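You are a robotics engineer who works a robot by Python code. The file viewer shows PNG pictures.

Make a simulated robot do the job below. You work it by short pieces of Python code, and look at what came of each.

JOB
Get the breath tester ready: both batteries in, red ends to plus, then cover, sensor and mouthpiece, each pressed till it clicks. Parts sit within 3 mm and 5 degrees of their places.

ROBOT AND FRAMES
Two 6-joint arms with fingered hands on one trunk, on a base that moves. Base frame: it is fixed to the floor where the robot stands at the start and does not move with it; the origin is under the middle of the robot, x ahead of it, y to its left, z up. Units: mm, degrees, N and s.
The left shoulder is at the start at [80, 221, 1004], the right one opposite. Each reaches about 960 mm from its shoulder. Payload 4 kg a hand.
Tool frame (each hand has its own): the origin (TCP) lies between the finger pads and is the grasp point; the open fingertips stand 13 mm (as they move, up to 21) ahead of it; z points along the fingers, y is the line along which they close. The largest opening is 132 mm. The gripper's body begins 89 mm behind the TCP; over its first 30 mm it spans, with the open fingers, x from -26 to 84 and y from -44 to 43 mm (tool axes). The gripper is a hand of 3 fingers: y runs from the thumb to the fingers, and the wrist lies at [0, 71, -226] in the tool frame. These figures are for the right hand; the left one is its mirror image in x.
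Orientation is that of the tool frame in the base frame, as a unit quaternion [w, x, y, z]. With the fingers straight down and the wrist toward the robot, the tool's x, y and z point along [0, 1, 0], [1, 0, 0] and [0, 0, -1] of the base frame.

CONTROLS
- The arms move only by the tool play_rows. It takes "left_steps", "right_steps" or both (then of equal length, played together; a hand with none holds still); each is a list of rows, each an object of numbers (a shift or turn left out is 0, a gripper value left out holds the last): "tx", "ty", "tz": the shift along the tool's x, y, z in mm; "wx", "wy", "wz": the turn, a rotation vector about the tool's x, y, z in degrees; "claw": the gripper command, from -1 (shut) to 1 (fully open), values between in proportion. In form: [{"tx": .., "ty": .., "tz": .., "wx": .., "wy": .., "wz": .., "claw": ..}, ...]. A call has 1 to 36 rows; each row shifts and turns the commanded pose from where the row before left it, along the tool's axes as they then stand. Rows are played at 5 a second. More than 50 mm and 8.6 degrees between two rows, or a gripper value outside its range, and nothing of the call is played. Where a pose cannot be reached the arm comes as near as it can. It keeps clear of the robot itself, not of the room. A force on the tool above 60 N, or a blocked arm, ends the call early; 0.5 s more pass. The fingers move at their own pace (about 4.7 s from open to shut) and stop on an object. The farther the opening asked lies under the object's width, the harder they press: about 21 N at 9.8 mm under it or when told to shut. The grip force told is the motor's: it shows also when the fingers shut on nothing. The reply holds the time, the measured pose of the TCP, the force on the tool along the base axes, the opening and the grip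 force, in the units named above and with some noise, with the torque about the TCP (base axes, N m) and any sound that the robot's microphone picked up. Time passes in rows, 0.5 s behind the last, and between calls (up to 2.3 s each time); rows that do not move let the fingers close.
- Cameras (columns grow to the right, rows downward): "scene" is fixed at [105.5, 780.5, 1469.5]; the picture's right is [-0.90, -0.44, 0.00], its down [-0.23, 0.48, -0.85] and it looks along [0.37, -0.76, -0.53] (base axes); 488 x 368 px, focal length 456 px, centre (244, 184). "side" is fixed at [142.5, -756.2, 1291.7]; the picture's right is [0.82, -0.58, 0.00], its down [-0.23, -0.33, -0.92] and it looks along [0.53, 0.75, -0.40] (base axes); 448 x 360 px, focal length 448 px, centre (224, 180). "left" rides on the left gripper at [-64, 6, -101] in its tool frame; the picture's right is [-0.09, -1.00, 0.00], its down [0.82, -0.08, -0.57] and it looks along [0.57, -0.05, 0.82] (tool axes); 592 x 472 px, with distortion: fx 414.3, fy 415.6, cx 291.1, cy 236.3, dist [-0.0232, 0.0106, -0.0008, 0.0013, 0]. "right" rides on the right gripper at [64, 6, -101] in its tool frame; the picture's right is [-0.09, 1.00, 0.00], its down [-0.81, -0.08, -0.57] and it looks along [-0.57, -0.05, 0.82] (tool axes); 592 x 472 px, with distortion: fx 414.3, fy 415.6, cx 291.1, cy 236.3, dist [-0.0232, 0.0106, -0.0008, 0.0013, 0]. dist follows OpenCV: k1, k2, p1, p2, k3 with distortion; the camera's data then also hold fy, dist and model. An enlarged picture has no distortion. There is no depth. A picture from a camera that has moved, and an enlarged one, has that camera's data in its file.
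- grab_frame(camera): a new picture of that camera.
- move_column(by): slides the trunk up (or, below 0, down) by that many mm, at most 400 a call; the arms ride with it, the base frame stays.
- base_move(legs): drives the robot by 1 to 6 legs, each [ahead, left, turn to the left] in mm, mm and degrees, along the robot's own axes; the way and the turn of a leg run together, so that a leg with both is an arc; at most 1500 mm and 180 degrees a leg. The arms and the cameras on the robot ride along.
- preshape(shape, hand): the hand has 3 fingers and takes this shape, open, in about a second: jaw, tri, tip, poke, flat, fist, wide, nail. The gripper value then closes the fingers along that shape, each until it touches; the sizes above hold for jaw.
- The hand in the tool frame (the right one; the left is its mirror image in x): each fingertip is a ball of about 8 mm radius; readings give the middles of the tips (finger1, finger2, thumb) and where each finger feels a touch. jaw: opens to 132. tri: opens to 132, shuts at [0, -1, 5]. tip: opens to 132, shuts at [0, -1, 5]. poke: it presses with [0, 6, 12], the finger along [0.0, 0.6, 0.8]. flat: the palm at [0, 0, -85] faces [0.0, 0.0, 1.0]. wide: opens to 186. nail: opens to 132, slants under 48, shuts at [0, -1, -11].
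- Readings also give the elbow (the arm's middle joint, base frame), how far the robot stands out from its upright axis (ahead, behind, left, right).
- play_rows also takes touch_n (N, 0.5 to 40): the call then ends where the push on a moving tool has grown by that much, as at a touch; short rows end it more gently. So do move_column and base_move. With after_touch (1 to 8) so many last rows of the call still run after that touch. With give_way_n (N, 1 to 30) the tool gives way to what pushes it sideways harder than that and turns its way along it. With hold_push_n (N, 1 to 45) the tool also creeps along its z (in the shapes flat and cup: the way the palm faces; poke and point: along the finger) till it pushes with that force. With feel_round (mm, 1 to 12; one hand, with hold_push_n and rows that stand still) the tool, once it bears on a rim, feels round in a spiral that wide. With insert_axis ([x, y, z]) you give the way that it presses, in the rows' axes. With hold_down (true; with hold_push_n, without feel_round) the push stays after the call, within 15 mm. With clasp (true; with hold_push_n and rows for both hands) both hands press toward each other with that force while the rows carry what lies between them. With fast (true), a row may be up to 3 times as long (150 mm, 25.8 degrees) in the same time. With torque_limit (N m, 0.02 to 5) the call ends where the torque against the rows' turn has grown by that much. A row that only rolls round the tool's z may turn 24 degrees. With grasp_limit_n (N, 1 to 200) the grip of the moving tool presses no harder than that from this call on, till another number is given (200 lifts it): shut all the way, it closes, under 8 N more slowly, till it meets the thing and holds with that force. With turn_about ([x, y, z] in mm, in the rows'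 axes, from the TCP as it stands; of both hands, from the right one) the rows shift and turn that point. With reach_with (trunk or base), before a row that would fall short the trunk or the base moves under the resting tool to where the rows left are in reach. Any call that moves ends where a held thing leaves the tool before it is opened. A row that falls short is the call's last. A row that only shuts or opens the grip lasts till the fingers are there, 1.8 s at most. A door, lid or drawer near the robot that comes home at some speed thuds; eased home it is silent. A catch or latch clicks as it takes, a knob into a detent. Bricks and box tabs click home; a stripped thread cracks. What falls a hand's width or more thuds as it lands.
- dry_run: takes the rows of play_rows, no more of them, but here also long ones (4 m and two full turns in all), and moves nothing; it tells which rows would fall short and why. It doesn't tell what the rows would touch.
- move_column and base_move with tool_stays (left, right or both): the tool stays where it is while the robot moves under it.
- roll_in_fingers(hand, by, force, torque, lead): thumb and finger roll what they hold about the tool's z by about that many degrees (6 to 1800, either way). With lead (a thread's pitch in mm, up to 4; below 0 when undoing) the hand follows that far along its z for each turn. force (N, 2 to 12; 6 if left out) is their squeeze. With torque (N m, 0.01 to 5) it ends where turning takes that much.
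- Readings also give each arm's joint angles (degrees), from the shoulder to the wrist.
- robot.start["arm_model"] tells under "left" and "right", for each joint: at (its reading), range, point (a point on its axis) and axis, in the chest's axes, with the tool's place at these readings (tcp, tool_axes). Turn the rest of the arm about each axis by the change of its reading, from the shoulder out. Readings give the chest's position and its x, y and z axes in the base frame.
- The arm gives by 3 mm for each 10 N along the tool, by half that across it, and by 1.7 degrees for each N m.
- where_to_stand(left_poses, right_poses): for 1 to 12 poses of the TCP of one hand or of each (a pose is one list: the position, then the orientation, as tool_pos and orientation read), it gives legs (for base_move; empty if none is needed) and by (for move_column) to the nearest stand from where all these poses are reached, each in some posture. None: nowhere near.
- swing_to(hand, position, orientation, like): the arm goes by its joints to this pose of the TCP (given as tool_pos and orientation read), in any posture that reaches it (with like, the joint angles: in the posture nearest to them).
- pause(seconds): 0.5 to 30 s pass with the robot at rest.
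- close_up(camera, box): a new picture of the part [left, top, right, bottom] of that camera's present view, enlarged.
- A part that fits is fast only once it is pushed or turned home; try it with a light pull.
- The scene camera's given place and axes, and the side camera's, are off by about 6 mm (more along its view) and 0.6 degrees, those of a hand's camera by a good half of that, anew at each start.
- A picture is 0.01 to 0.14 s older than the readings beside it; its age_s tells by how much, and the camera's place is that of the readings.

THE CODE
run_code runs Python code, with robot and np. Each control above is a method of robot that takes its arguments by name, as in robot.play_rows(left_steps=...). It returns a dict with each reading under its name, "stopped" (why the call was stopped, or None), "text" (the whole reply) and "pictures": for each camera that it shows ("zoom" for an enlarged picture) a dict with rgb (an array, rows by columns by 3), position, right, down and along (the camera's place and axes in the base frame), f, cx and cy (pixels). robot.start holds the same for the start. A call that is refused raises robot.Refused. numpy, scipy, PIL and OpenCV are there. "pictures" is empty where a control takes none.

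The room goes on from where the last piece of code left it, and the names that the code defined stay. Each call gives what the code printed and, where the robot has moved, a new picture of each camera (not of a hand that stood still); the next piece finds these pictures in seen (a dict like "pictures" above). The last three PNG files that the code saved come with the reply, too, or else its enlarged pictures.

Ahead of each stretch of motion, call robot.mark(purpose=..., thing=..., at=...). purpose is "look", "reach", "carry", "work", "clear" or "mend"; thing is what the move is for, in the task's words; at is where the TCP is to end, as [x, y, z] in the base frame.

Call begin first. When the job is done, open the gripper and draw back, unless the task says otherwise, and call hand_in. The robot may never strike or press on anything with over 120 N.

Request:
begin()

```text
The code runs in /workdir/runs/start0.
time: 0.0
left_tool_pos: [589.0, 90.4, 472.8]
left_orientation: [0.213, 0.684, 0.686, 0.128]
left_wrist_force: [0.4, -0.1, -0.1]
left_torque: [-0.03, 0.01, 0.04]
left_gripper_width: 132.1
left_grasp_force: 0.1
left_shape: jaw
left_fingertips: [[-12.0, 74.1, 5.0], [12.2, 74.0, 5.1], [0.2, -75.6, 4.9]]
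left_joint angles: [-12.3, 15.3, 0.0, 89.8, 9.7, -115.3, 13.2]
left_elbow: [211.7, 193.3, 652.2]
right_tool_pos: [249.8, -231.5, 1062.3]
right_orientation: [0.0, 0.707, 0.708, -0.002]
right_wrist_force: [-0.4, 0.1, 0.2]
right_torque: [-0.01, -0.01, -0.02]
right_gripper_width: 131.7
right_grasp_force: 0.1
right_shape: jaw
right_fingertips: [[11.6, 73.5, 5.3], [-12.4, 74.3, 4.4], [0.0, -74.8, 4.3]]
right_joint angles: [2.4, 79.6, 0.0, 130.4, 1.7, 110.1, -1.3]
right_elbow: [455.8, -236.5, 974.3]
trunk travel left (down, up): [-256.0, 584.0]
robot x, y, heading: [-0.6, 5.7, -0.0]
stands out: [669.0, 290.0, 306.0, 296.0]
chest position: [2.9, -0.9, 1004.2]
chest axes: [[1.0, 0.0, -0.0028], [0.0, 1.0, 0.0003], [0.0028, -0.0003, 1.0]]
at 0 s; pictures: scene, right, left, side
```

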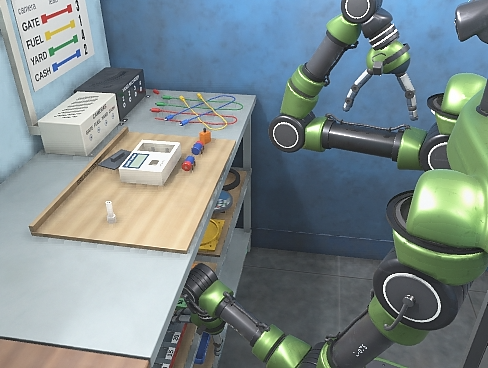

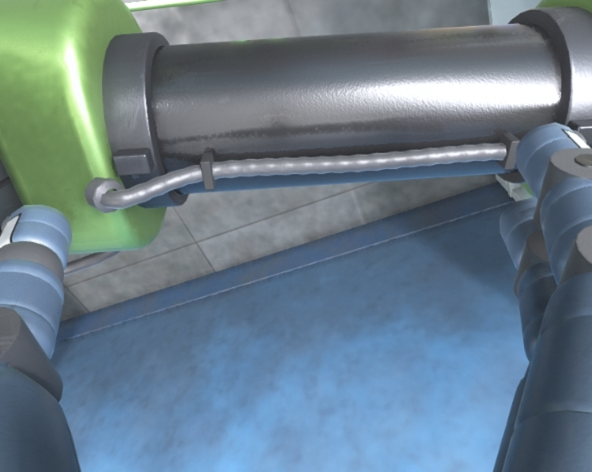

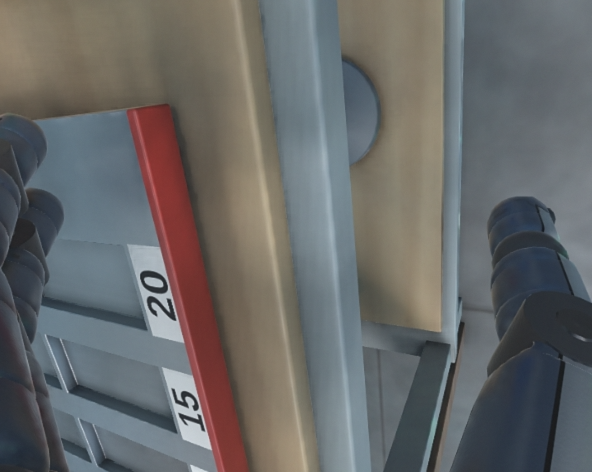

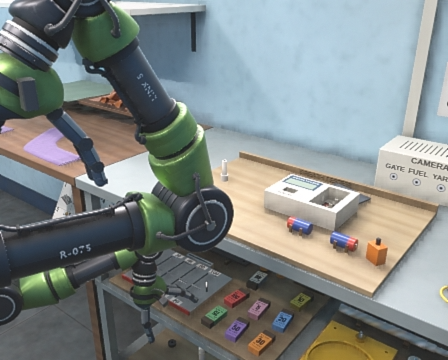

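```python
import json
from PIL import Image
print(robot.start.keys())
print(robot.start["arm_model"])
for k,v in robot.start["pictures"].items():
    print(k,{a:b for a,b in v.items() if a!='rgb'})
a=robot.close_up(camera="scene",box=[90,120,220,218])
b=robot.close_up(camera="side",box=[255,160,400,277])
print(a['text'])
for r in (a,b):
    print({k:(v if k!='rgb' else v.shape) for k,v in r['pictures']['zoom'].items()})
```

```text
dict_keys(['stopped', 'text', 'time', 'left_tool_pos', 'left_orientation', 'left_wrist_force', 'left_torque', 'left_gripper_width', 'left_grasp_force', 'left_shape', 'left_fingertips', 'left_joint angles', 'left_elbow', 'right_tool_pos', 'right_orientation', 'right_wrist_force', 'right_torque', 'right_gripper_width', 'right_grasp_force', 'right_shape', 'right_fingertips', 'right_joint angles', 'right_elbow', 'trunk travel left (down, up)', 'robot x, y, heading', 'stands out', 'chest position', 'chest axes', 'pictures', 'arm_model'])
{'left': {'at': [-12.27, 15.28, 0.0, 89.84, 9.7, -115.28, 13.24], 'range': [[-107.0, 107.0], [-66.0, 124.0], [0.0, 0.0], [2.0, 147.0], [-164.0, 164.0], [-115.0, 115.0], [-172.0, 172.0]], 'point': [[76.9, 221.2, 103.9], [77.2, 221.1, 0.3], [106.5, 214.8, -108.2], [210.5, 192.3, -351.1], [323.4, 167.7, -358.8], [542.7, 120.0, -297.6], [528.3, 112.3, -365.6]], 'axis': [[-0.0028, 0.0003, 1.0], [-0.2125, -0.9772, -0.0003], [0.0, 0.0, 0.0], [-0.2125, -0.9772, -0.0003], [-0.9426, 0.205, -0.2635], [-0.2528, -0.9538, 0.1622], [0.2054, 0.111, 0.9724]], 'slides': [False, False, False, False, False, False, False], 'tcp': [586.7, 91.0, -528.0], 'tool_axes': [[0.0296, 0.9924, -0.1195], [0.8814, 0.0305, 0.4714], [0.4714, -0.1193, -0.8738]]}, 'right': {'at': [2.44, 79.64, 0.0, 130.4, 1.67, 110.08, -1.3], 'range': [[-107.0, 107.0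], [-66.0, 124.0], [0.0, 0.0], [2.0, 147.0], [-164.0, 164.0], [-115.0, 115.0], [-172.0, 172.0]], 'point': [[76.9, -220.5, 104.0], [77.2, -220.5, 0.4], [187.8, -225.3, -19.5], [452.6, -236.6, -28.6], [430.4, -235.6, 85.1], [313.5, -230.6, 286.1], [268.8, -230.6, 232.2]], 'axis': [[0.0028, -0.0003, -1.0], [-0.0426, -0.9991, 0.0002], [0.0, 0.0, 0.0], [-0.0426, -0.9991, 0.0002], [-0.5026, 0.0216, 0.8642], [-0.0175, -0.9997, 0.0148], [-0.6392, -0.0002, -0.769]], 'slides': [False, False, False, False, False, False, False], 'tcp': [243.9, -230.6, 60.1], 'tool_axes': [[0.0001, 1.0, -0.0003], [1.0, -0.0001, 0.0046], [0.0046, -0.0003, -1.0]]}}
scene {'position': array([ 105.5,  780.5, 1469.5]), 'right': array([-0.8992, -0.4375,  0.    ]), 'down': array([-0.2318,  0.4765, -0.848 ]), 'along': array([ 0.371 , -0.7626, -0.5299]), 'f': 456.0, 'cx': 244.0, 'cy': 184.0, 'age_s': 0.11}
right {'position': array([ 255.7, -167.5, 1164. ]), 'right': array([ 9.958e-01, -9.140e-02, -9.000e-04]), 'down': array([-0.0743, -0.8144,  0.5756]), 'along': array([-0.0532, -0.5731, -0.8177]), 'f': 414.3, 'cx': 291.1, 'cy': 236.3, 'fy': 415.6, 'dist': array([-0.0232,  0.0106, -0.0008,  0.0013,  0.    ]), 'model': 'radial', 'age_s': 0.041}
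left {'position': array([544.4,  39.5, 571.8]), 'right': array([-0.8824, -0.1226, -0.4542]), 'down': array([-0.3123,  0.8746,  0.3709]), 'along': array([ 0.3518,  0.4692, -0.8101]), 'f': 414.3, 'cx': 291.1, 'cy': 236.3, 'fy': 415.6, 'dist': array([-0.0232,  0.0106, -0.0008,  0.0013,  0.    ]), 'model': 'radial', 'age_s': 0.035}
side {'position': array([ 142.5, -756.2, 1291.7]), 'right': array([ 0.8151, -0.5793,  0.    ]), 'down': array([-0.2311, -0.3252, -0.917 ]), 'along': array([ 0.5312,  0.7475, -0.3989]), 'f': 447.7, 'cx': 224.0, 'cy': 180.0, 'age_s': 0.063}
3.75 times; it has an f, cx and cy of its own
{'position': array([ 105.5,  780.5, 1469.5]), 'right': array([-0.8992, -0.4375,  0.    ]), 'down': array([-0.2318,  0.4765, -0.848 ]), 'along': array([ 0.371 , -0.7626, -0.5299]), 'f': 1711.9, 'cx': 578.1, 'cy': 240.3, 'age_s': 0.11, 'rgb': (368, 488, 3)}
{'position': array([ 142.5, -756.2, 1291.7]), 'right': array([ 0.8151, -0.5793,  0.    ]), 'down': array([-0.2311, -0.3252, -0.917 ]), 'along': array([ 0.5312,  0.7475, -0.3989]), 'f': 1377.4, 'cx': -94.5, 'cy': 61.5, 'age_s': 0.063, 'rgb': (360, 448, 3)}
at 0 s; pictures: 002_zoom.png, 003_zoom.png
```

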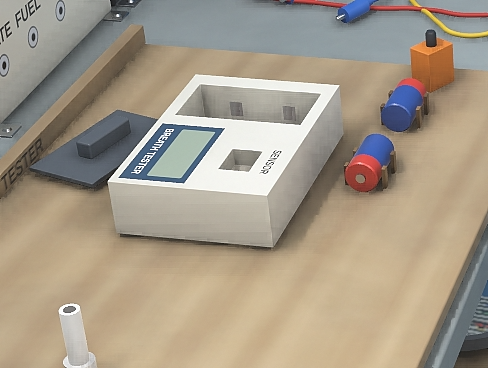

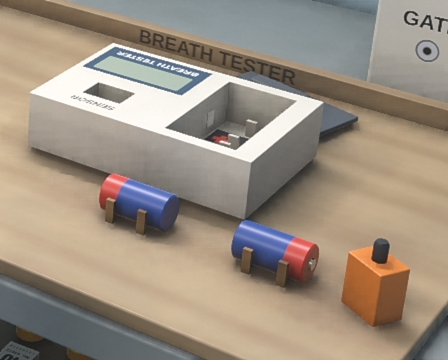

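```python
Z={}
def zoom(name,cam,box,scale=2):
    r=robot.close_up(camera=cam,box=box)
    p=r['pictures']['zoom']; Z[name]=p
    im=Image.fromarray(p['rgb']); im=im.resize((im.width*scale,im.height*scale),Image.BICUBIC); im.save(name+'.png')
    return p
zoom('sc1','scene',[110,130,190,190])
zoom('si1','side',[290,168,368,231])
zoom('sc2','scene',[165,120,235,173])
```

```text
at 0 s; pictures: sc1.png, si1.png, sc2.png
```

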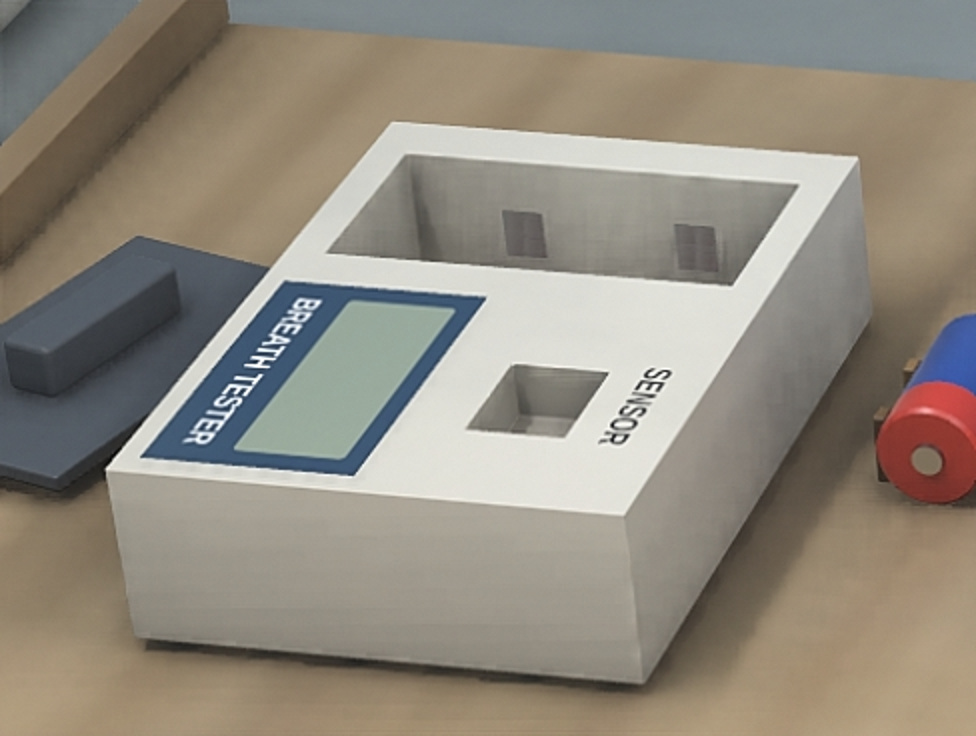

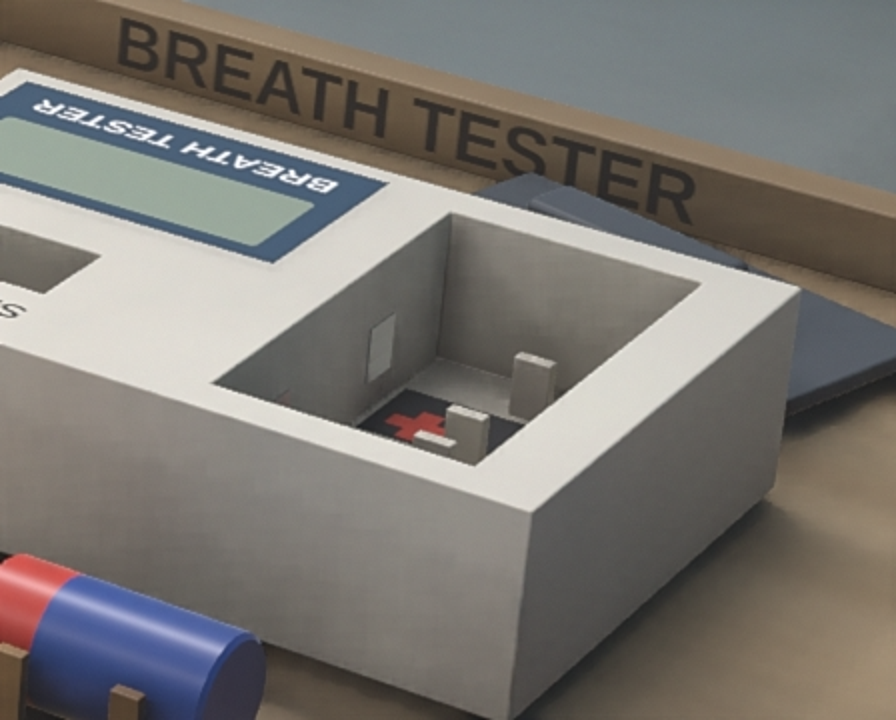

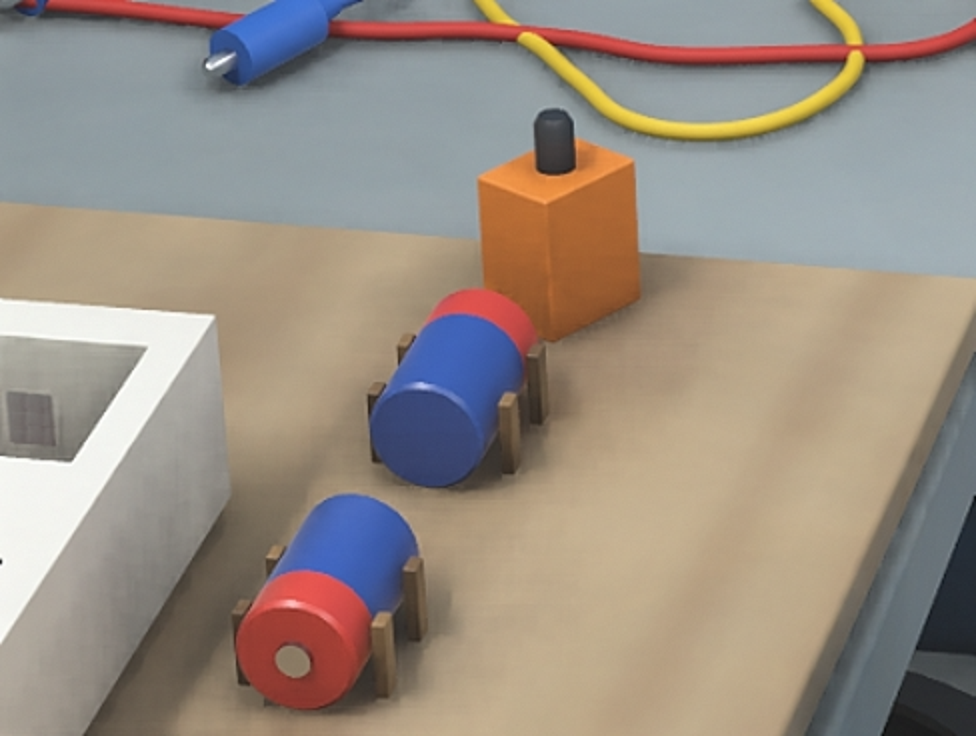

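```python
zoom('si2','side',[320,215,396,276])
zoom('si3','side',[255,165,335,229])
zoom('sc3','scene',[75,180,150,236])
```

```text
at 0 s; pictures: si2.png, si3.png, sc3.png
```

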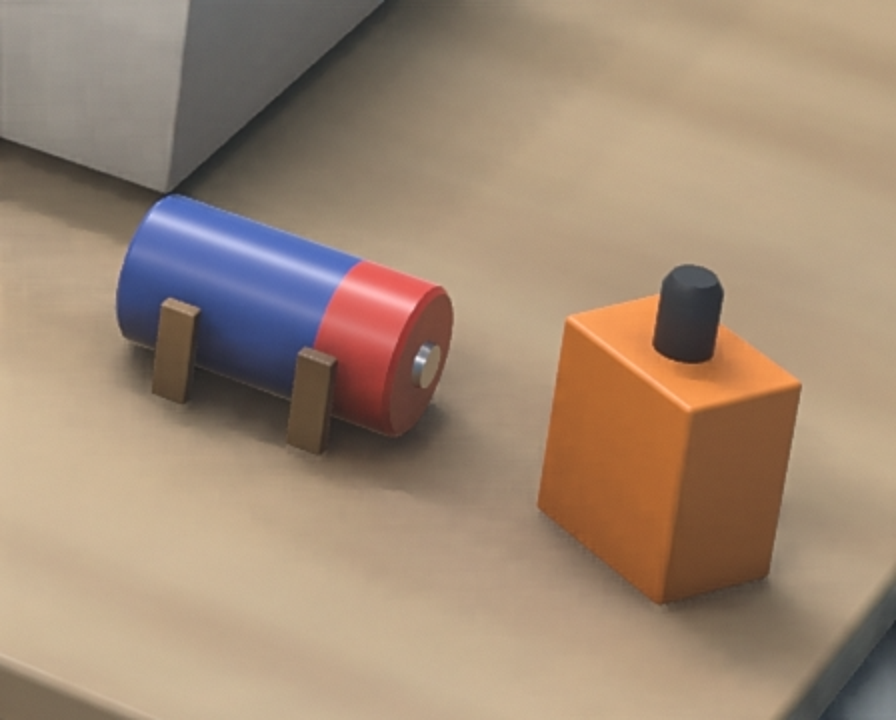

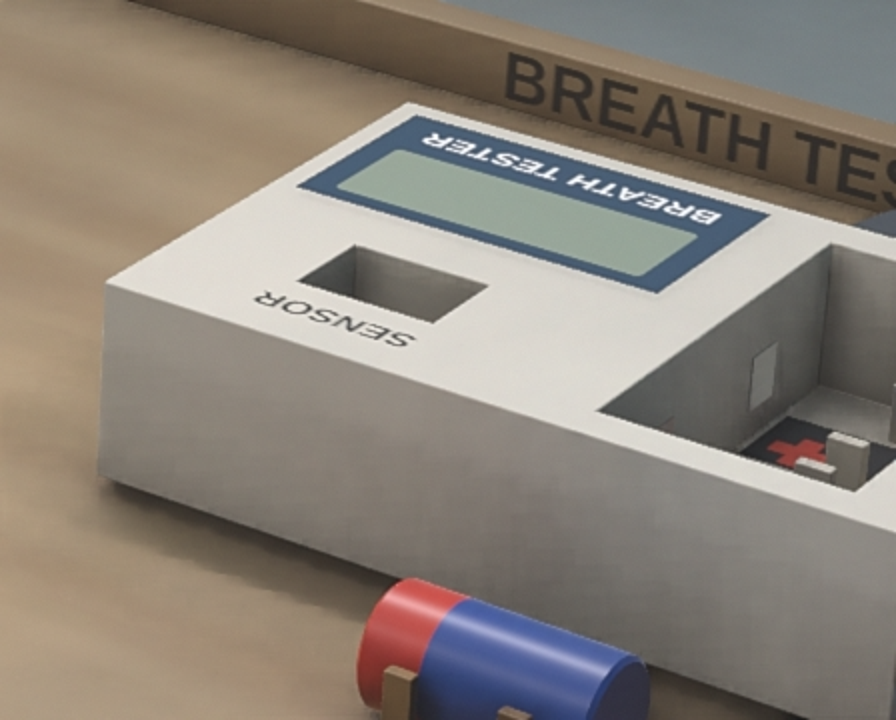

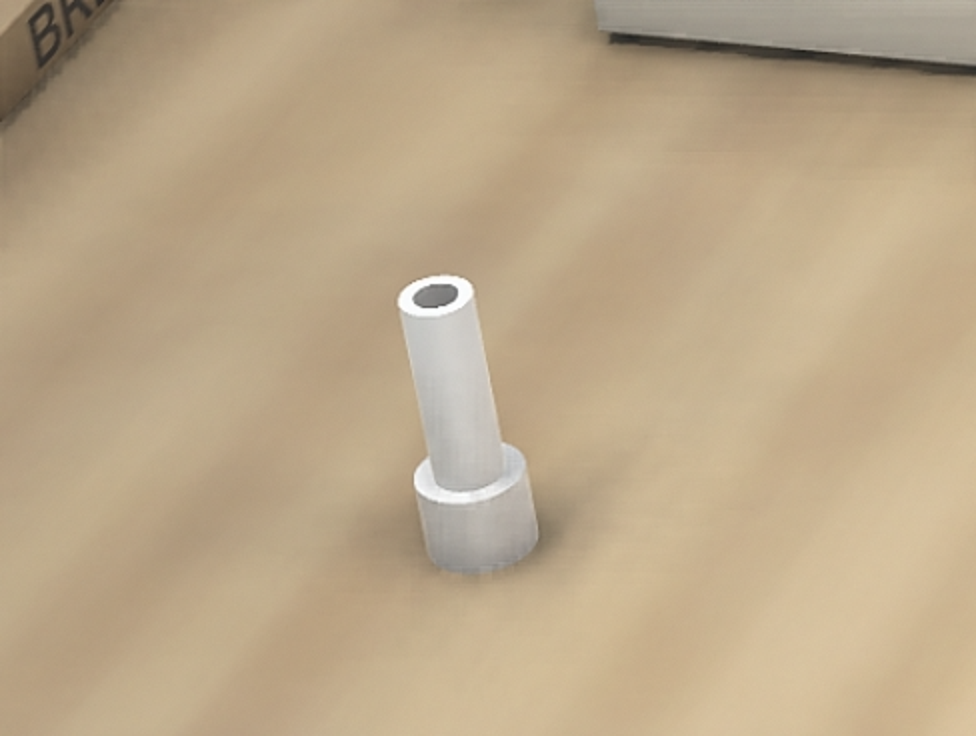

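```python
zoom('si4','side',[190,140,265,200])
zoom('si5','side',[262,190,337,250])
zoom('sc4','scene',[80,130,160,190])
```

```text
at 0 s; pictures: si4.png, si5.png, sc4.png
```

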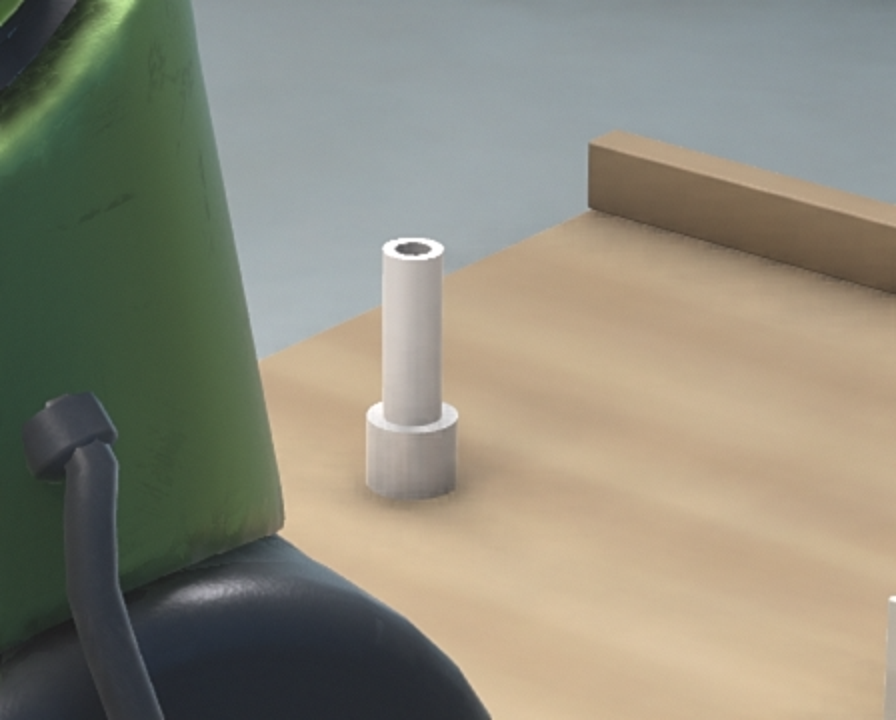

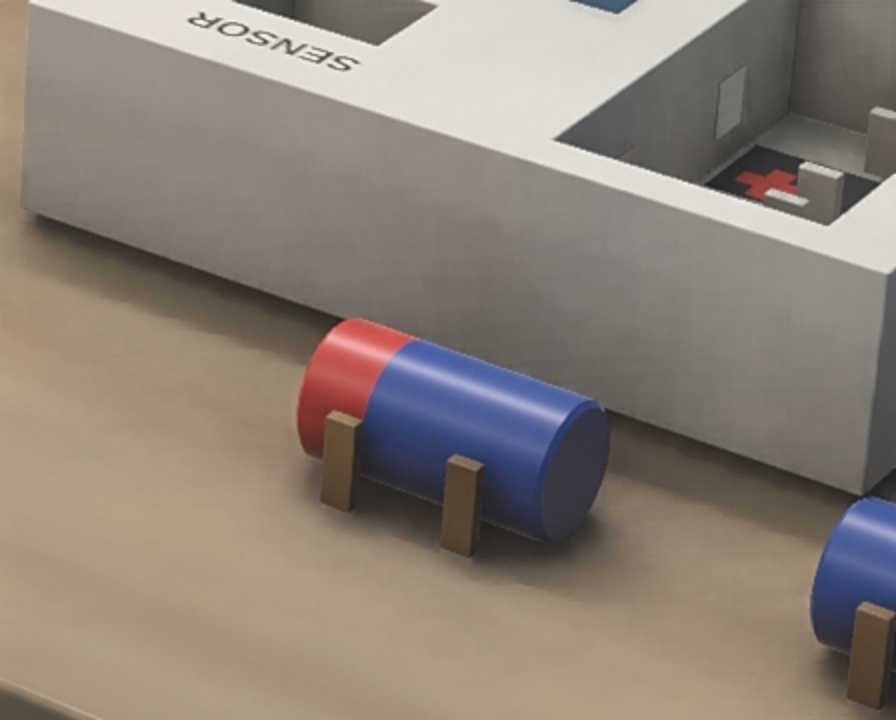

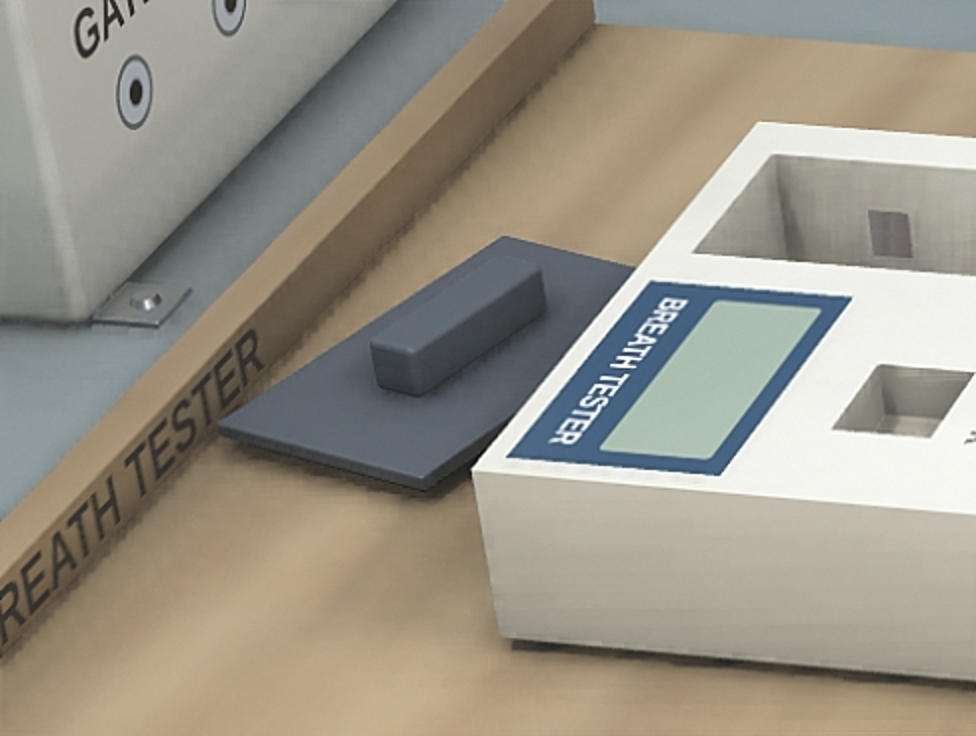

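```python
import cv2
from scipy.spatial.transform import Rotation as Rot
np.set_printoptions(precision=2,suppress=True,linewidth=160)
def ray(p,u,v,s=1):
    u/=s; v/=s
    if p.get('dist') is not None:
        K=np.array([[p['f'],0,p['cx']],[0,p.get('fy',p['f']),p['cy']],[0,0,1]])
        x,y=cv2.undistortPoints(np.array([[[u,v]]],float),K,np.array(p['dist']))[0,0]
    else:
        x=(u-p['cx'])/p['f']; y=(v-p['cy'])/p.get('fy',p['f'])
    d=np.array(p['along'])+x*np.array(p['right'])+y*np.array(p['down'])
    return np.array(p['position'],float),d/np.linalg.norm(d)
def tri(*rays):
    A=np.zeros((3,3));b=np.zeros(3)
    for o,d in rays:
        M=np.eye(3)-np.outer(d,d);A+=M;b+=M@o
    X=np.linalg.solve(A,b)
    return X,[round(float(np.linalg.norm(np.cross(X-o,d))),1) for o,d in rays]
def onz(r,z):
    o,d=r; return o+d*(z-o[2])/d[2]
def R2(n,u,v): return ray(Z[n],u,v,2)
obs={
'T+x-y':[('sc1',392,122),('si1',800,288)],
'T-x-y':[('sc1',858,157),('si1',531,512)],
'T+x+y':[('sc1',106,469),('si3',408,102)],
'T-x+y':[('sc1',625,516),('si3',106,282)],
'Tb-x+y':[('sc1',643,684),('si3',98,475)],
'Tb-x-y':[('sc1',872,316),('si2',167,191)],
'B+x-y':[('sc1',406,154),('si1',702,283)],
'B-x-y':[('sc1',799,184),('si1',476,465)],
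'B+x+y':[('sc1',326,252),('si1',451,212)],
'B-x+y':[('sc1',735,286),('si1',213,383)],
'S+x-y':[('sc1',513,364),('si3',489,285)],
'S-x-y':[('sc1',609,372),('si3',434,323)],
'S+x+y':[('sc1',467,429),('si3',355,245)],
'S-x+y':[('sc1',566,438),('si3',298,281)],
'mouthtop':[('sc3',436,295),('si4',413,248)],
'nipple':[('sc2',553,114),('si2',692,274)],
}
P={}
for k,v in obs.items():
    X,e=tri(*[R2(*o) for o in v]);P[k]=X;print(k,X,e)
```

```text
T+x-y [ 917.93 -190.02  860.68] [2.6, 2.6]
T-x-y [ 803.86 -222.9   860.57] [1.9, 1.9]
T+x+y [868.1  -20.87 862.39] [2.1, 2.1]
T-x+y [754.09 -53.44 861.99] [1.6, 1.6]
Tb-x+y [754.18 -53.63 818.51] [1.1, 1.1]
Tb-x-y [ 803.7  -222.82  817.05] [2.0, 2.0]
B+x-y [ 904.21 -177.21  860.68] [2.6, 2.6]
B-x-y [ 809.13 -204.83  860.66] [2.2, 2.2]
B+x+y [ 888.8  -125.84  861.45] [2.2, 2.2]
B-x+y [ 793.18 -153.6   861.35] [2.2, 2.2]
S+x-y [816.64 -99.58 861.63] [1.9, 1.9]
S-x-y [ 795.12 -106.14  861.5 ] [1.9, 1.9]
S+x+y [807.44 -69.75 862.12] [1.8, 1.8]
S-x+y [785.67 -76.23 862.06] [1.9, 1.9]
mouthtop [773.13 129.93 872.33] [1.3, 1.3]
nipple [ 788.1  -338.82  862.09] [1.9, 1.9]
at 0 s; pictures: none, as the robot has not moved
```

```python
zoom('scA','scene',[0,0,488,368])
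zoom('siA','side',[0,0,448,360])
zoom('siB','side',[70,200,270,360])
```

```text
at 0 s; pictures: scA.png, siA.png, siB.png
```

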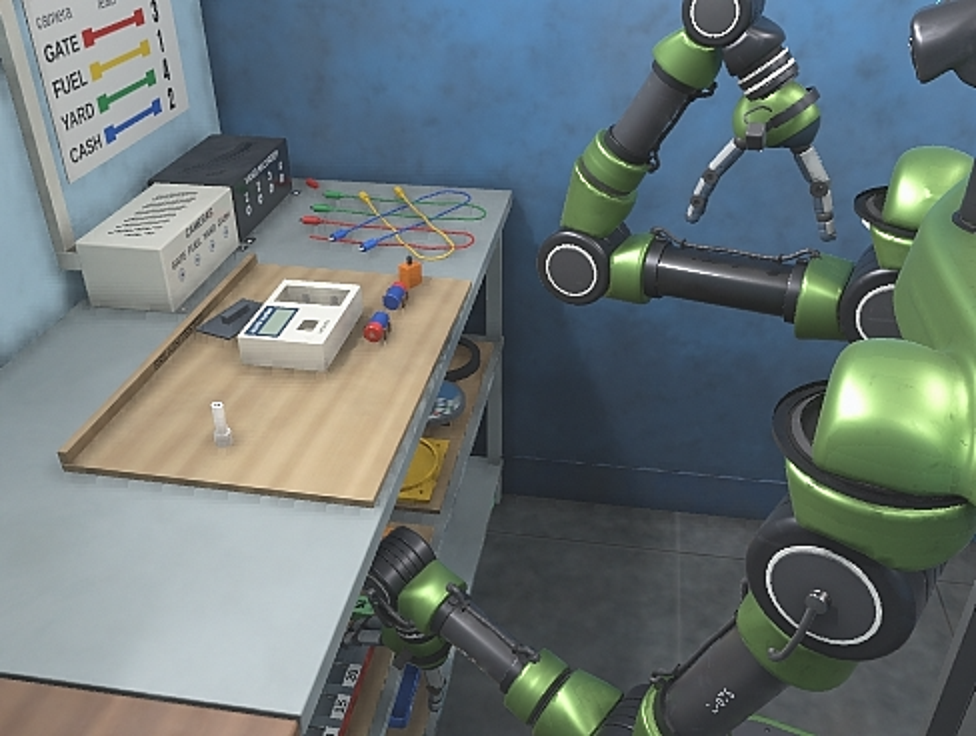

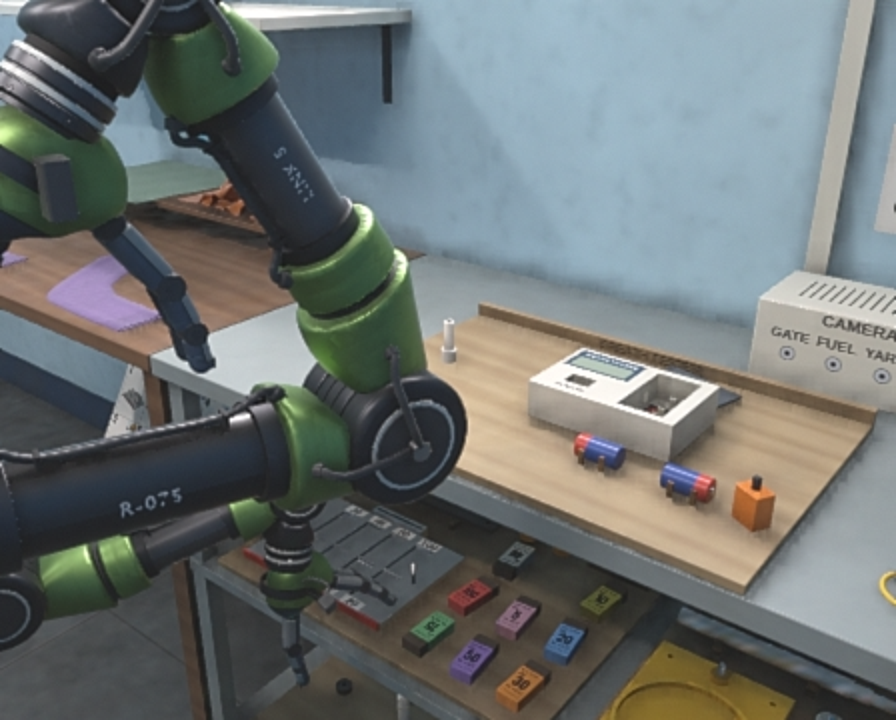

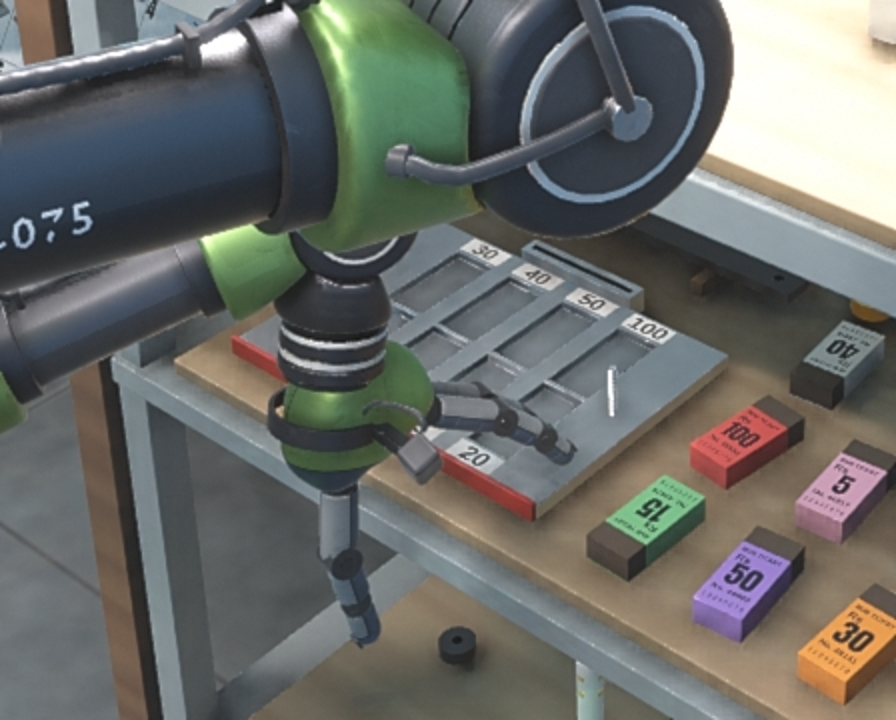

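```python
for k,v in {
'board-x-y':[('scA',472,283),('siA',743,585)],
'tablecorner':[('scA',303,717),('siA',152,356)],
'rail+y':[('scA',62,452),('siA',481,304)],
}.items():
    X,e=tri(*[R2(*o) for o in v]);P[k]=X;print(k,X,e)
print('board near', onz(R2('scA',374,500),817), onz(R2('scA',472,283),817))
print('table', onz(R2('scA',512,191),805), onz(R2('scA',303,717),805))
print('wall floor', onz(R2('scA',503,492),0), onz(R2('scA',770,517),0))
L0=robot.start['pictures']['left']
print('red corner', tri(ray(L0,168,105),R2('siB',535,505)))
print('white box', onz(R2('scA',178,310),805), onz(R2('scA',90,303),805), onz(R2('scA',240,248),805))
print('white box top', tri(R2('scA',168,252),R2('siA',758,298)))
# arm model
AM=robot.start['arm_model']
def fk(hand,q,chest_p=None,chest_R=None):
    m=AM[hand]; R=np.eye(3); t=np.zeros(3); pts=[]
    for i in range(7):
        ax=np.array(m['axis'][i]); p=np.array(m['point'][i])
        pts.append(R@p+t)
        if np.linalg.norm(ax)<0.5: continue
        Ri=Rot.from_rotvec(ax/np.linalg.norm(ax)*np.radians(q[i]-m['at'][i])).as_matrix()
        t=R@(p-Ri@p)+t; R=R@Ri
    p=R@np.array(m['tcp'])+t; Rt=R@np.array(m['tool_axes']).T
    pts=np.array(pts)
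    if chest_p is not None:
        p=chest_R@p+chest_p; Rt=chest_R@Rt; pts=pts@chest_R.T+chest_p
    return p,Rt,pts
def q2R(q): return Rot.from_quat([q[1],q[2],q[3],q[0]]).as_matrix()
def R2q(R):
    q=Rot.from_matrix(R).as_quat(); return [float(q[3]),float(q[0]),float(q[1]),float(q[2])]
S=robot.start
cp=np.array(S['chest position']); cR=np.array(S['chest axes']).T
for h in ('left','right'):
    p,R,pts=fk(h,S[h+'_joint angles'],cp,cR); print(p,S[h+'_tool_pos']); print(R,q2R(S[h+'_orientation'])); print(pts)
print(fk('right',[0,0,0,0,0,0,0]))
```

```text
board-x-y [ 706.93 -393.46  809.36] [2.6, 2.6]
tablecorner [465.63 399.34 806.75] [0.3, 0.3]
rail+y [911.67 242.1  834.08] [1.1, 1.1]
board near [555.26 141.69 817.  ] [ 696.51 -376.31  817.  ]
table [ 819.12 -795.79  805.  ] [466.91 398.24 805.  ]
wall floor [ 845.02 -825.22    0.  ] [  226.6  -1022.25     0.  ]
red corner (array([610.14,  60.7 , 503.49]), [3.2, 3.2])
white box [1070.75 -118.85  805.  ] [1209.46  -76.75  805.  ] [1131.7 -341.5  805. ]
white box top (array([1068.2 , -117.87,  909.97]), [6.9, 6.9])
[588.03  89.93 474.49] [589.0, 90.4, 472.8]
[[ 0.03  0.88  0.47]
 [ 0.99  0.03 -0.12]
 [-0.12  0.47 -0.88]] [[ 0.03  0.88  0.47]
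 [ 0.99  0.03 -0.12]
 [-0.12  0.47 -0.88]]
[[  80.09  220.27 1107.95]
 [  80.1   220.2  1004.35]
 [ 109.13  213.91  895.78]
 [ 212.52  191.41  652.62]
 [ 325.38  166.75  644.55]
 [ 544.85  118.92  705.04]
 [ 530.21  111.26  637.09]]
[ 247.09 -231.5  1063.41] [249.8, -231.5, 1062.3]
[[-0.  1.  0.]
 [ 1.  0. -0.]
 [-0.  0. -1.]] [[-0.  1. -0.]
 [ 1.  0. -0.]
 [-0. -0. -1.]]
[[  80.09 -221.43 1107.92]
 [  80.1  -221.4  1004.32]
 [ 190.63 -226.12  984.03]
 [ 455.41 -237.23  974.  ]
 [ 433.61 -236.28 1087.78]
 [ 317.41 -231.43 1289.19]
 [ 272.54 -231.48 1235.43]]
(array([ 170.79, -220.81, -934.59]), array([[-0.  ,  0.76,  0.64],
       [ 1.  ,  0.  , -0.  ],
       [-0.  ,  0.64, -0.76]]), array([[  76.9 , -220.5 ,  104.  ],
       [  77.2 , -220.5 ,    0.4 ],
       [  77.53, -220.62, -112.08],
       [ 116.24, -220.71, -374.43],
       [  78.56, -220.71, -483.99],
       [  79.22, -220.81, -716.56],
       [  79.5 , -220.82, -786.58]]))
at 0 s; pictures: none, as the robot has not moved
```

```python
TH=np.radians(16.3)
U=np.array([np.cos(TH),np.sin(TH),0]);V=np.array([-np.sin(TH),np.cos(TH),0]);W=np.array([0,0,1.])
MT=np.array([U,V,W])
def uv(X): return MT@np.array(X,float)
def xy(a): return MT.T@np.array(a,float)
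for k in P: print(k,uv(P[k]))
def onplane(r,n,c):
    o,d=r; return o+d*(c-n@o)/(n@d)
print('cover')
for zc in (824,):
    c=[uv(onz(R2('sc4',*p),zc)) for p in [(217,426),(428,480),(505,236),(632,267)]]
    print(np.array(c)); print(np.linalg.norm(c[0]-c[1]),np.linalg.norm(c[0]-c[2]),np.degrees(np.arctan2(*(c[0]-c[1])[1::-1])),np.degrees(np.arctan2(*(c[0]-c[2])[1::-1])))
    print('handle base',[uv(onz(R2('sc4',*p),zc)) for p in [(378,388),(418,398),(547,312)]])
    print('handle top',[uv(onz(R2('sc4',*p),zc+14)) for p in [(370,341),(412,351),(542,264),(503,254)]])
print('sensor top si',[uv(onz(R2('si2',*p),849)) for p in [(566,319),(691,412),(801,385)]])
print('sensor bot si',[uv(onz(R2('si2',*p),813)) for p in [(538,508),(661,605),(768,577)]])
print('sensor top sc',[uv(onz(R2('sc2',*p),853)) for p in [(478,179),(547,204),(635,161),(580,139)]])
print('posts si2 bottom',[uv(onz(R2('si2',*p),813)) for p in [(152,393),(184,403),(288,444),(320,454)]])
pb=uv(onz(R2('si2',184,403),813))
print('posts top',[uv(onplane(R2('si2',*p),U,pb[0])) for p in [(162,304),(194,313),(299,354),(330,364)]])
print('posts si5 bottom',[uv(onz(R2('si5',*p),813)) for p in [(322,502),(350,511),(442,547),(472,557)]])
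print('posts sc2 bottom',[uv(onz(R2('sc2',*p),817)) for p in [(375,697),(391,698),(408,639),(423,640),(502,473),(517,474),(529,423),(544,424),(239,684),(373,462)]])
print('contacts sc1',[uv(onplane(R2('sc1',*p),V,-424)) for p in [(501,209),(541,212),(547,258),(507,255),(674,223),(716,227),(719,272),(679,268)]])
print('contact si1',[uv(onplane(R2('si1',*p),V,-370.3)) for p in [(372,328),(396,312),(391,366),(368,383)]])
print('bay floor corner',uv(onplane(R2('si1',438,357),V,-370.3)),uv(onplane(R2('si1',451,212),V,-370.3)))
print('clip far',[uv(onplane(R2('si1',*p),V,-397)) for p in [(534,358),(528,420),(467,413),(434,440)]])
print('shelf',uv(onplane(R2('siB',115,357),U,562)),uv(onplane(R2('siB',600,625),U,562)))
```

```text
T+x-y [ 827.7  -440.01  860.68]
T-x-y [ 708.98 -439.55  860.57]
T+x+y [ 827.35 -263.67  862.39]
T-x+y [ 708.78 -262.94  861.99]
Tb-x+y [ 708.81 -263.15  818.51]
Tb-x-y [ 708.86 -439.43  817.05]
B+x-y [ 818.12 -423.87  860.68]
B-x-y [ 719.12 -423.7   860.66]
B+x+y [ 817.75 -370.24  861.45]
B-x+y [ 718.19 -370.05  861.35]
S+x-y [ 755.86 -324.78  861.63]
S-x-y [ 733.37 -325.04  861.5 ]
S+x+y [ 755.41 -293.57  862.12]
S-x+y [ 732.69 -293.67  862.06]
mouthtop [778.53 -92.28 872.33]
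nipple [ 661.33 -546.39  862.09]
board-x-y [ 568.08 -576.06  809.36]
tablecorner [558.99 252.6  806.75]
rail+y [942.98 -23.51 834.08]
cover
[[ 923.71 -331.34  824.  ]
 [ 864.67 -315.78  824.  ]
 [ 894.66 -433.56  824.  ]
 [ 857.29 -423.22  824.  ]]
61.05474043656739 106.26473130581995 -14.773242788172768 74.13671495414539
handle base [array([ 893.96, -354.93,  824.  ]), array([ 882.62, -351.94,  824.  ]), array([ 868.99, -397.59,  824.  ])]
handle top [array([ 892.72, -352.76,  838.  ]), array([ 880.96, -349.8 ,  838.  ]), array([ 867.68, -396.26,  838.  ]), array([ 879.  , -399.58,  838.  ])]
sensor top si [array([ 661.58, -528.74,  849.  ]), array([ 647.09, -554.54,  849.  ]), array([ 665.36, -565.13,  849.  ])]
sensor bot si [array([ 662.25, -528.54,  813.  ]), array([ 647.88, -554.48,  813.  ]), array([ 665.97, -564.92,  813.  ])]
sensor top sc [array([ 672.87, -525.52,  853.  ]), array([ 654.57, -515.68,  853.  ]), array([ 640.35, -540.5 ,  853.  ]), array([ 655.27, -549.66,  853.  ])]
posts si2 bottom [array([ 655.4 , -463.96,  813.  ]), array([ 655.85, -469.56,  813.  ]), array([ 654.89, -488.61,  813.  ]), array([ 655.34, -494.04,  813.  ])]
posts top [array([ 655.85, -463.76,  830.07]), array([ 655.85, -469.48,  830.49]), array([ 655.85, -488.19,  829.72]), array([ 655.85, -493.58,  829.88])]
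posts si5 bottom [array([ 657.29, -362.28,  813.  ]), array([ 657.63, -367.79,  813.  ]), array([ 656.79, -386.73,  813.  ]), array([ 657.04, -392.52,  813.  ])]
posts sc2 bottom [array([ 653.48, -358.12,  817.  ]), array([ 650.15, -358.28,  817.  ]), array([ 653.01, -382.42,  817.  ]), array([ 649.83, -382.53,  817.  ]), array([ 651.67, -456.33,  817.  ]), array([ 648.34, -456.43,  817.  ]), array([ 651.52, -479.93,  817.  ]), array([ 648.15, -480.02,  817.  ]), array([ 682.36, -358.58,  817.  ]), array([ 680.63, -456.54,  817.  ])]
contacts sc1 [array([ 794.55, -424.  ,  845.11]), array([ 784.38, -424.  ,  845.18]), array([ 784.22, -424.  ,  832.57]), array([ 794.44, -424.  ,  832.5 ]), array([ 750.74, -424.  ,  845.1 ]), array([ 740.19, -424.  ,  844.94]), array([ 740.55, -424.  ,  832.6 ]), array([ 750.65, -424.  ,  832.8 ])]
contact si1 [array([ 787.82, -370.3 ,  848.77]), array([ 798.37, -370.3 ,  848.37]), array([ 798.53, -370.3 ,  836.21]), array([ 788.45, -370.3 ,  836.28])]
bay floor corner [ 820.9  -370.3   829.69] [ 819.95 -370.3   862.81]
clip far [array([ 806.49, -397.  ,  843.03]), array([ 806.94, -397.  ,  828.99]), array([ 776.72, -397.  ,  842.44]), array([ 762.51, -397.  ,  842.18])]
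shelf [562.   230.35 480.38] [ 562.   -199.57  496.8 ]
at 0 s; pictures: none, as the robot has not moved
```

```python
from scipy.optimize import least_squares
# generic bundle adjustment
PAR={};PRI={}
def par(n,v,s=None):
    PAR[n]=float(v)
    if s: PRI[n]=(float(v),s)
for c,(sp,sr) in {'scene':(5,.5),'side':(5,.5),'hand':(2.5,.3)}.items():
    for i in range(3): par(f'{c}_t{i}',0,sp*(1.6 if i==2 else 1)); par(f'{c}_r{i}',0,sr)
CAM={n:('scene' if n.startswith('sc') else 'side') for n in Z}
def camof(n): return 'scene' if n.startswith('sc') else 'side' if n.startswith('si') else 'hand'
VIEW={}  # hand picture -> pose id (per pose noise)
def campose(n,p=None):
    p=p or PAR; im=Z[n]; c=camof(n)
    R=np.array([im['right'],im['down'],im['along']],float).T
    u_,_,vt=np.linalg.svd(R);R=u_@vt
    t=np.array([p[f'{c}_t{i}'] for i in range(3)]); r=np.array([p[f'{c}_r{i}'] for i in range(3)])
    if n in VIEW and f'{VIEW[n]}_t0' in p:
        t=t+np.array([p[f'{VIEW[n]}_t{i}'] for i in range(3)]); r=r+np.array([p[f'{VIEW[n]}_r{i}'] for i in range(3)])
    return np.array(im['position'])+R@t, R@Rot.from_rotvec(np.radians(r)).as_matrix()
def proj(n,X,p=None,s=2,cp=None):
    o,R=cp or campose(n,p); im=Z[n]
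    c=(np.atleast_2d(X)-o)@R; x=c[:,0]/c[:,2]; y=c[:,1]/c[:,2]
    if im.get('dist') is not None:
        k1,k2,p1,p2,k3=im['dist']; r2=x*x+y*y; d=1+k1*r2+k2*r2*r2
        x,y=x*d+2*p1*x*y+p2*(r2+2*x*x), y*d+p1*(r2+2*y*y)+2*p2*x*y
    return np.stack([im['f']*x+im['cx'],im.get('fy',im['f'])*y+im['cy']],1)*s
def cray(n,u,v,s=2):
    o,R=campose(n); im=dict(Z[n]); im.update(position=o,right=R[:,0],down=R[:,1],along=R[:,2]); return ray(im,u,v,s)
def loc(p,o,a,b,z):
    t=np.radians(p[o+'a']); return xy([p[o+'u']+a*np.cos(t)-b*np.sin(t),p[o+'v']+a*np.sin(t)+b*np.cos(t),z])
for n,v in dict(zb=816,Tu=768,Tv=-351.5,Ta=0,Th=46,Tw=59.4,Tl=88.3,Bw=49.7,Bl=26.8,Bv=-45.5,Ku=-23.7,Kv=42,Kw=11.3,Kl=15.6,Tf=2,
                Su=662,Sv=-545,Sa=-30,Sw=10.5,Sl=15,Sh=34,Sn=12,Mu=778,Mv=-92,Mh=56,
                Cu=880,Cv=-375,Ca=-15.5,Cw=30.5,Cl=53,Cz=8,Hw=6,Hl=24,Hz=22,
                Au=667,Av=-372,Aa=0,Du=665,Dv=-472,Da=0,bz=13,bl=25,pw=17.5,pl=12.3,pt=2.8,ph=17).items(): par(n,v,50)
OBS=[]
def ob(fn,*views,sig=1.5):
    for v in views: OBS.append((v[0],fn,np.array(v[1:3],float),sig))
def Tc(a,b): return lambda p: loc(p,'T',a*p['Tw'],b*p['Tl'],p['zb']+p['Th'])
def Tb(a,b): return lambda p: loc(p,'T',a*p['Tw'],b*p['Tl'],p['zb']+p['Tf'])
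def Bc(a,b): return lambda p: loc(p,'T',a*p['Bw'],p['Bv']+b*p['Bl'],p['zb']+p['Th'])
def Kc(a,b): return lambda p: loc(p,'T',p['Ku']+a*p['Kw'],p['Kv']+b*p['Kl'],p['zb']+p['Th'])
sg={'+':1,'-':-1}
for k,v in obs.items():
    if k.startswith('Tb'): ob(Tb(sg[k[2]],sg[k[4]]),*v,sig=3)
    elif k[0] in 'TBS': ob({'T':Tc,'B':Bc,'S':Kc}[k[0]](sg[k[1]],sg[k[3]]),*v)
def Sc(a,b,t): return lambda p: loc(p,'S',a*p['Sw'],b*p['Sl'],p['zb']+t*p['Sh'])
ob(Sc(-1,1,1),('si2',566,319),('sc2',547,204)); ob(Sc(-1,-1,1),('si2',691,412),('sc2',635,161)); ob(Sc(1,-1,1),('si2',801,385),('sc2',580,139)); ob(Sc(1,1,1),('sc2',478,179))
ob(Sc(-1,1,0),('si2',538,508),('sc2',552,342),sig=2); ob(Sc(-1,-1,0),('si2',661,605),('sc2',640,298),sig=2); ob(Sc(1,-1,0),('si2',768,577),sig=2)
ob(lambda p: loc(p,'S',0,0,p['zb']+p['Sh']+p['Sn']),*obs['nipple'],sig=2)
ob(lambda p: xy([p['Mu'],p['Mv'],p['zb']+p['Mh']]),*obs['mouthtop'])
ob(lambda p: xy([p['Mu'],p['Mv'],p['zb']]),('sc3',482,541),('si4',411,481),sig=3)
def Cc(a,b): return lambda p: loc(p,'C',a*p['Cw'],b*p['Cl'],p['zb']+p['Cz'])
def Hc(a,b,t=1): return lambda p: loc(p,'C',a*p['Hw'],b*p['Hl'],p['zb']+(p['Hz'] if t else p['Cz']))
ob(Cc(1,1),('sc4',217,426),('si1',527,172),sig=2); ob(Cc(-1,1),('sc4',428,480),sig=2); ob(Cc(1,-1),('sc4',505,236),sig=2)
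ob(Hc(1,1),('sc4',370,341),('si1',566,184),sig=2.5); ob(Hc(-1,1),('sc4',412,351),('si1',530,196),sig=2.5); ob(Hc(-1,-1),('sc4',542,264),sig=2.5); ob(Hc(1,-1),('sc4',503,254),('si1',746,264),sig=2.5)
ob(Hc(1,1,0),('sc4',378,388),sig=2.5);ob(Hc(-1,1,0),('sc4',418,398),sig=2.5);ob(Hc(-1,-1,0),('sc4',547,312),sig=2.5)
def Pc(o,b,e,t): return lambda p: loc(p,o,-p['pw'],b*p['pl']+e*p['pt'],p['zb']+t*p['ph'])
ob(Pc('D',1,1,0),('si2',152,393),('sc2',517,474),sig=2);ob(Pc('D',1,-1,0),('si2',184,403),sig=2);ob(Pc('D',-1,1,0),('si2',288,444),('sc2',544,424),sig=2);ob(Pc('D',-1,-1,0),('si2',320,454),sig=2)
ob(Pc('D',1,1,1),('si2',162,304),('sc2',512,406),sig=2);ob(Pc('D',1,-1,1),('si2',194,315),sig=2);ob(Pc('D',-1,1,1),('si2',299,354),('sc2',540,356),sig=2);ob(Pc('D',-1,-1,1),('si2',330,365),sig=2)
ob(Pc('A',1,1,0),('si5',322,502),('sc2',391,698),sig=2);ob(Pc('A',1,-1,0),('si5',350,511),sig=2);ob(Pc('A',-1,1,0),('si5',442,547),('sc2',423,640),sig=2);ob(Pc('A',-1,-1,0),('si5',472,557),sig=2)
ob(lambda p: loc(p,'A',0,p['bl']+1.5,p['zb']+p['bz']),('sc2',293,661))
ob(lambda p: loc(p,'A',0,-p['bl'],p['zb']+p['bz']),('si5',577,473),sig=2)
ob(lambda p: loc(p,'D',0,-p['bl']-1.5,p['zb']+p['bz']),('si2',430,367))
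ob(lambda p: loc(p,'D',0,p['bl'],p['zb']+p['bz']),('sc2',428,437),sig=2)
def solve(free=None,obs_=None,show=True):
    obs_=obs_ or OBS
    names=free or list(PAR)
    def res(x,det=False):
        p=dict(PAR);p.update(zip(names,x)); cps={}; r=[]
        for n,fn,px,sig in obs_:
            if n not in cps: cps[n]=campose(n,p)
            r.append((proj(n,fn(p),p,cp=cps[n])[0]-px)/sig)
        if det: return np.array(r)
        return np.concatenate([np.ravel(r),[(p[k]-PRI[k][0])/PRI[k][1] for k in names if k in PRI]])
    s=least_squares(res,[PAR[k] for k in names],loss='soft_l1',f_scale=2)
    r=res(s.x,True); PAR.update(zip(names,map(float,s.x)))
    sd=np.sqrt(np.diag(np.linalg.pinv(s.jac.T@s.jac)))
    if show:
        print('rms',np.sqrt((r**2).mean())); print('; '.join(f'{k}={PAR[k]:.2f}±{d:.2f}' for k,d in zip(names,sd)))
        for o,e in zip(obs_,r):
            if np.abs(e).max()>2.5: print('outlier',o[0],o[2],e*o[3])
solve()
```

```text
rms 0.7974983669568702
scene_t0=1.67±4.71; scene_r0=0.36±0.11; scene_t1=0.96±4.32; scene_r1=0.07±0.22; scene_t2=-1.84±7.33; scene_r2=0.19±0.15; side_t0=1.19±4.69; side_r0=-0.17±0.09; side_t1=-0.93±4.33; side_r1=0.30±0.26; side_t2=2.83±6.98; side_r2=-0.01±0.12; hand_t0=-0.00±2.50; hand_r0=0.00±0.30; hand_t1=0.00±2.50; hand_r1=-0.00±0.30; hand_t2=0.00±4.00; hand_r2=-0.00±0.30; zb=817.93±4.79; Tu=766.60±5.95; Tv=-360.18±5.76; Ta=-0.31±0.24; Th=46.30±0.38; Tw=59.55±0.46; Tl=87.71±0.58; Bw=49.71±0.40; Bl=26.68±0.22; Bv=-45.19±0.35; Ku=-23.83±0.28; Kv=41.89±0.34; Kw=11.32±0.18; Kl=15.57±0.18; Tf=2.87±0.40; Su=657.62±5.83; Sv=-553.85±5.97; Sa=-30.04±0.52; Sw=10.35±0.15; Sl=14.77±0.16; Sh=34.96±0.29; Sn=13.95±0.33; Mu=779.23±5.85; Mv=-101.83±5.56; Mh=54.79±0.54; Cu=883.75±6.61; Cv=-391.23±6.14; Ca=-15.55±0.37; Cw=30.76±0.45; Cl=54.08±0.51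; Cz=7.33±0.47; Hw=5.83±0.27; Hl=24.52±0.31; Hz=21.29±0.46; Au=667.39±5.58; Av=-388.08±5.56; Aa=-1.41±0.68; Du=665.67±5.72; Dv=-487.52±5.79; Da=-0.69±0.58; bz=12.34±0.37; bl=23.57±0.41; pw=17.01±0.42; pl=12.05±0.13; pt=2.79±0.10; ph=16.97±0.23
outlier sc2 [580. 139.] [-10.34  -2.24]
at 0 s; pictures: none, as the robot has not moved
```

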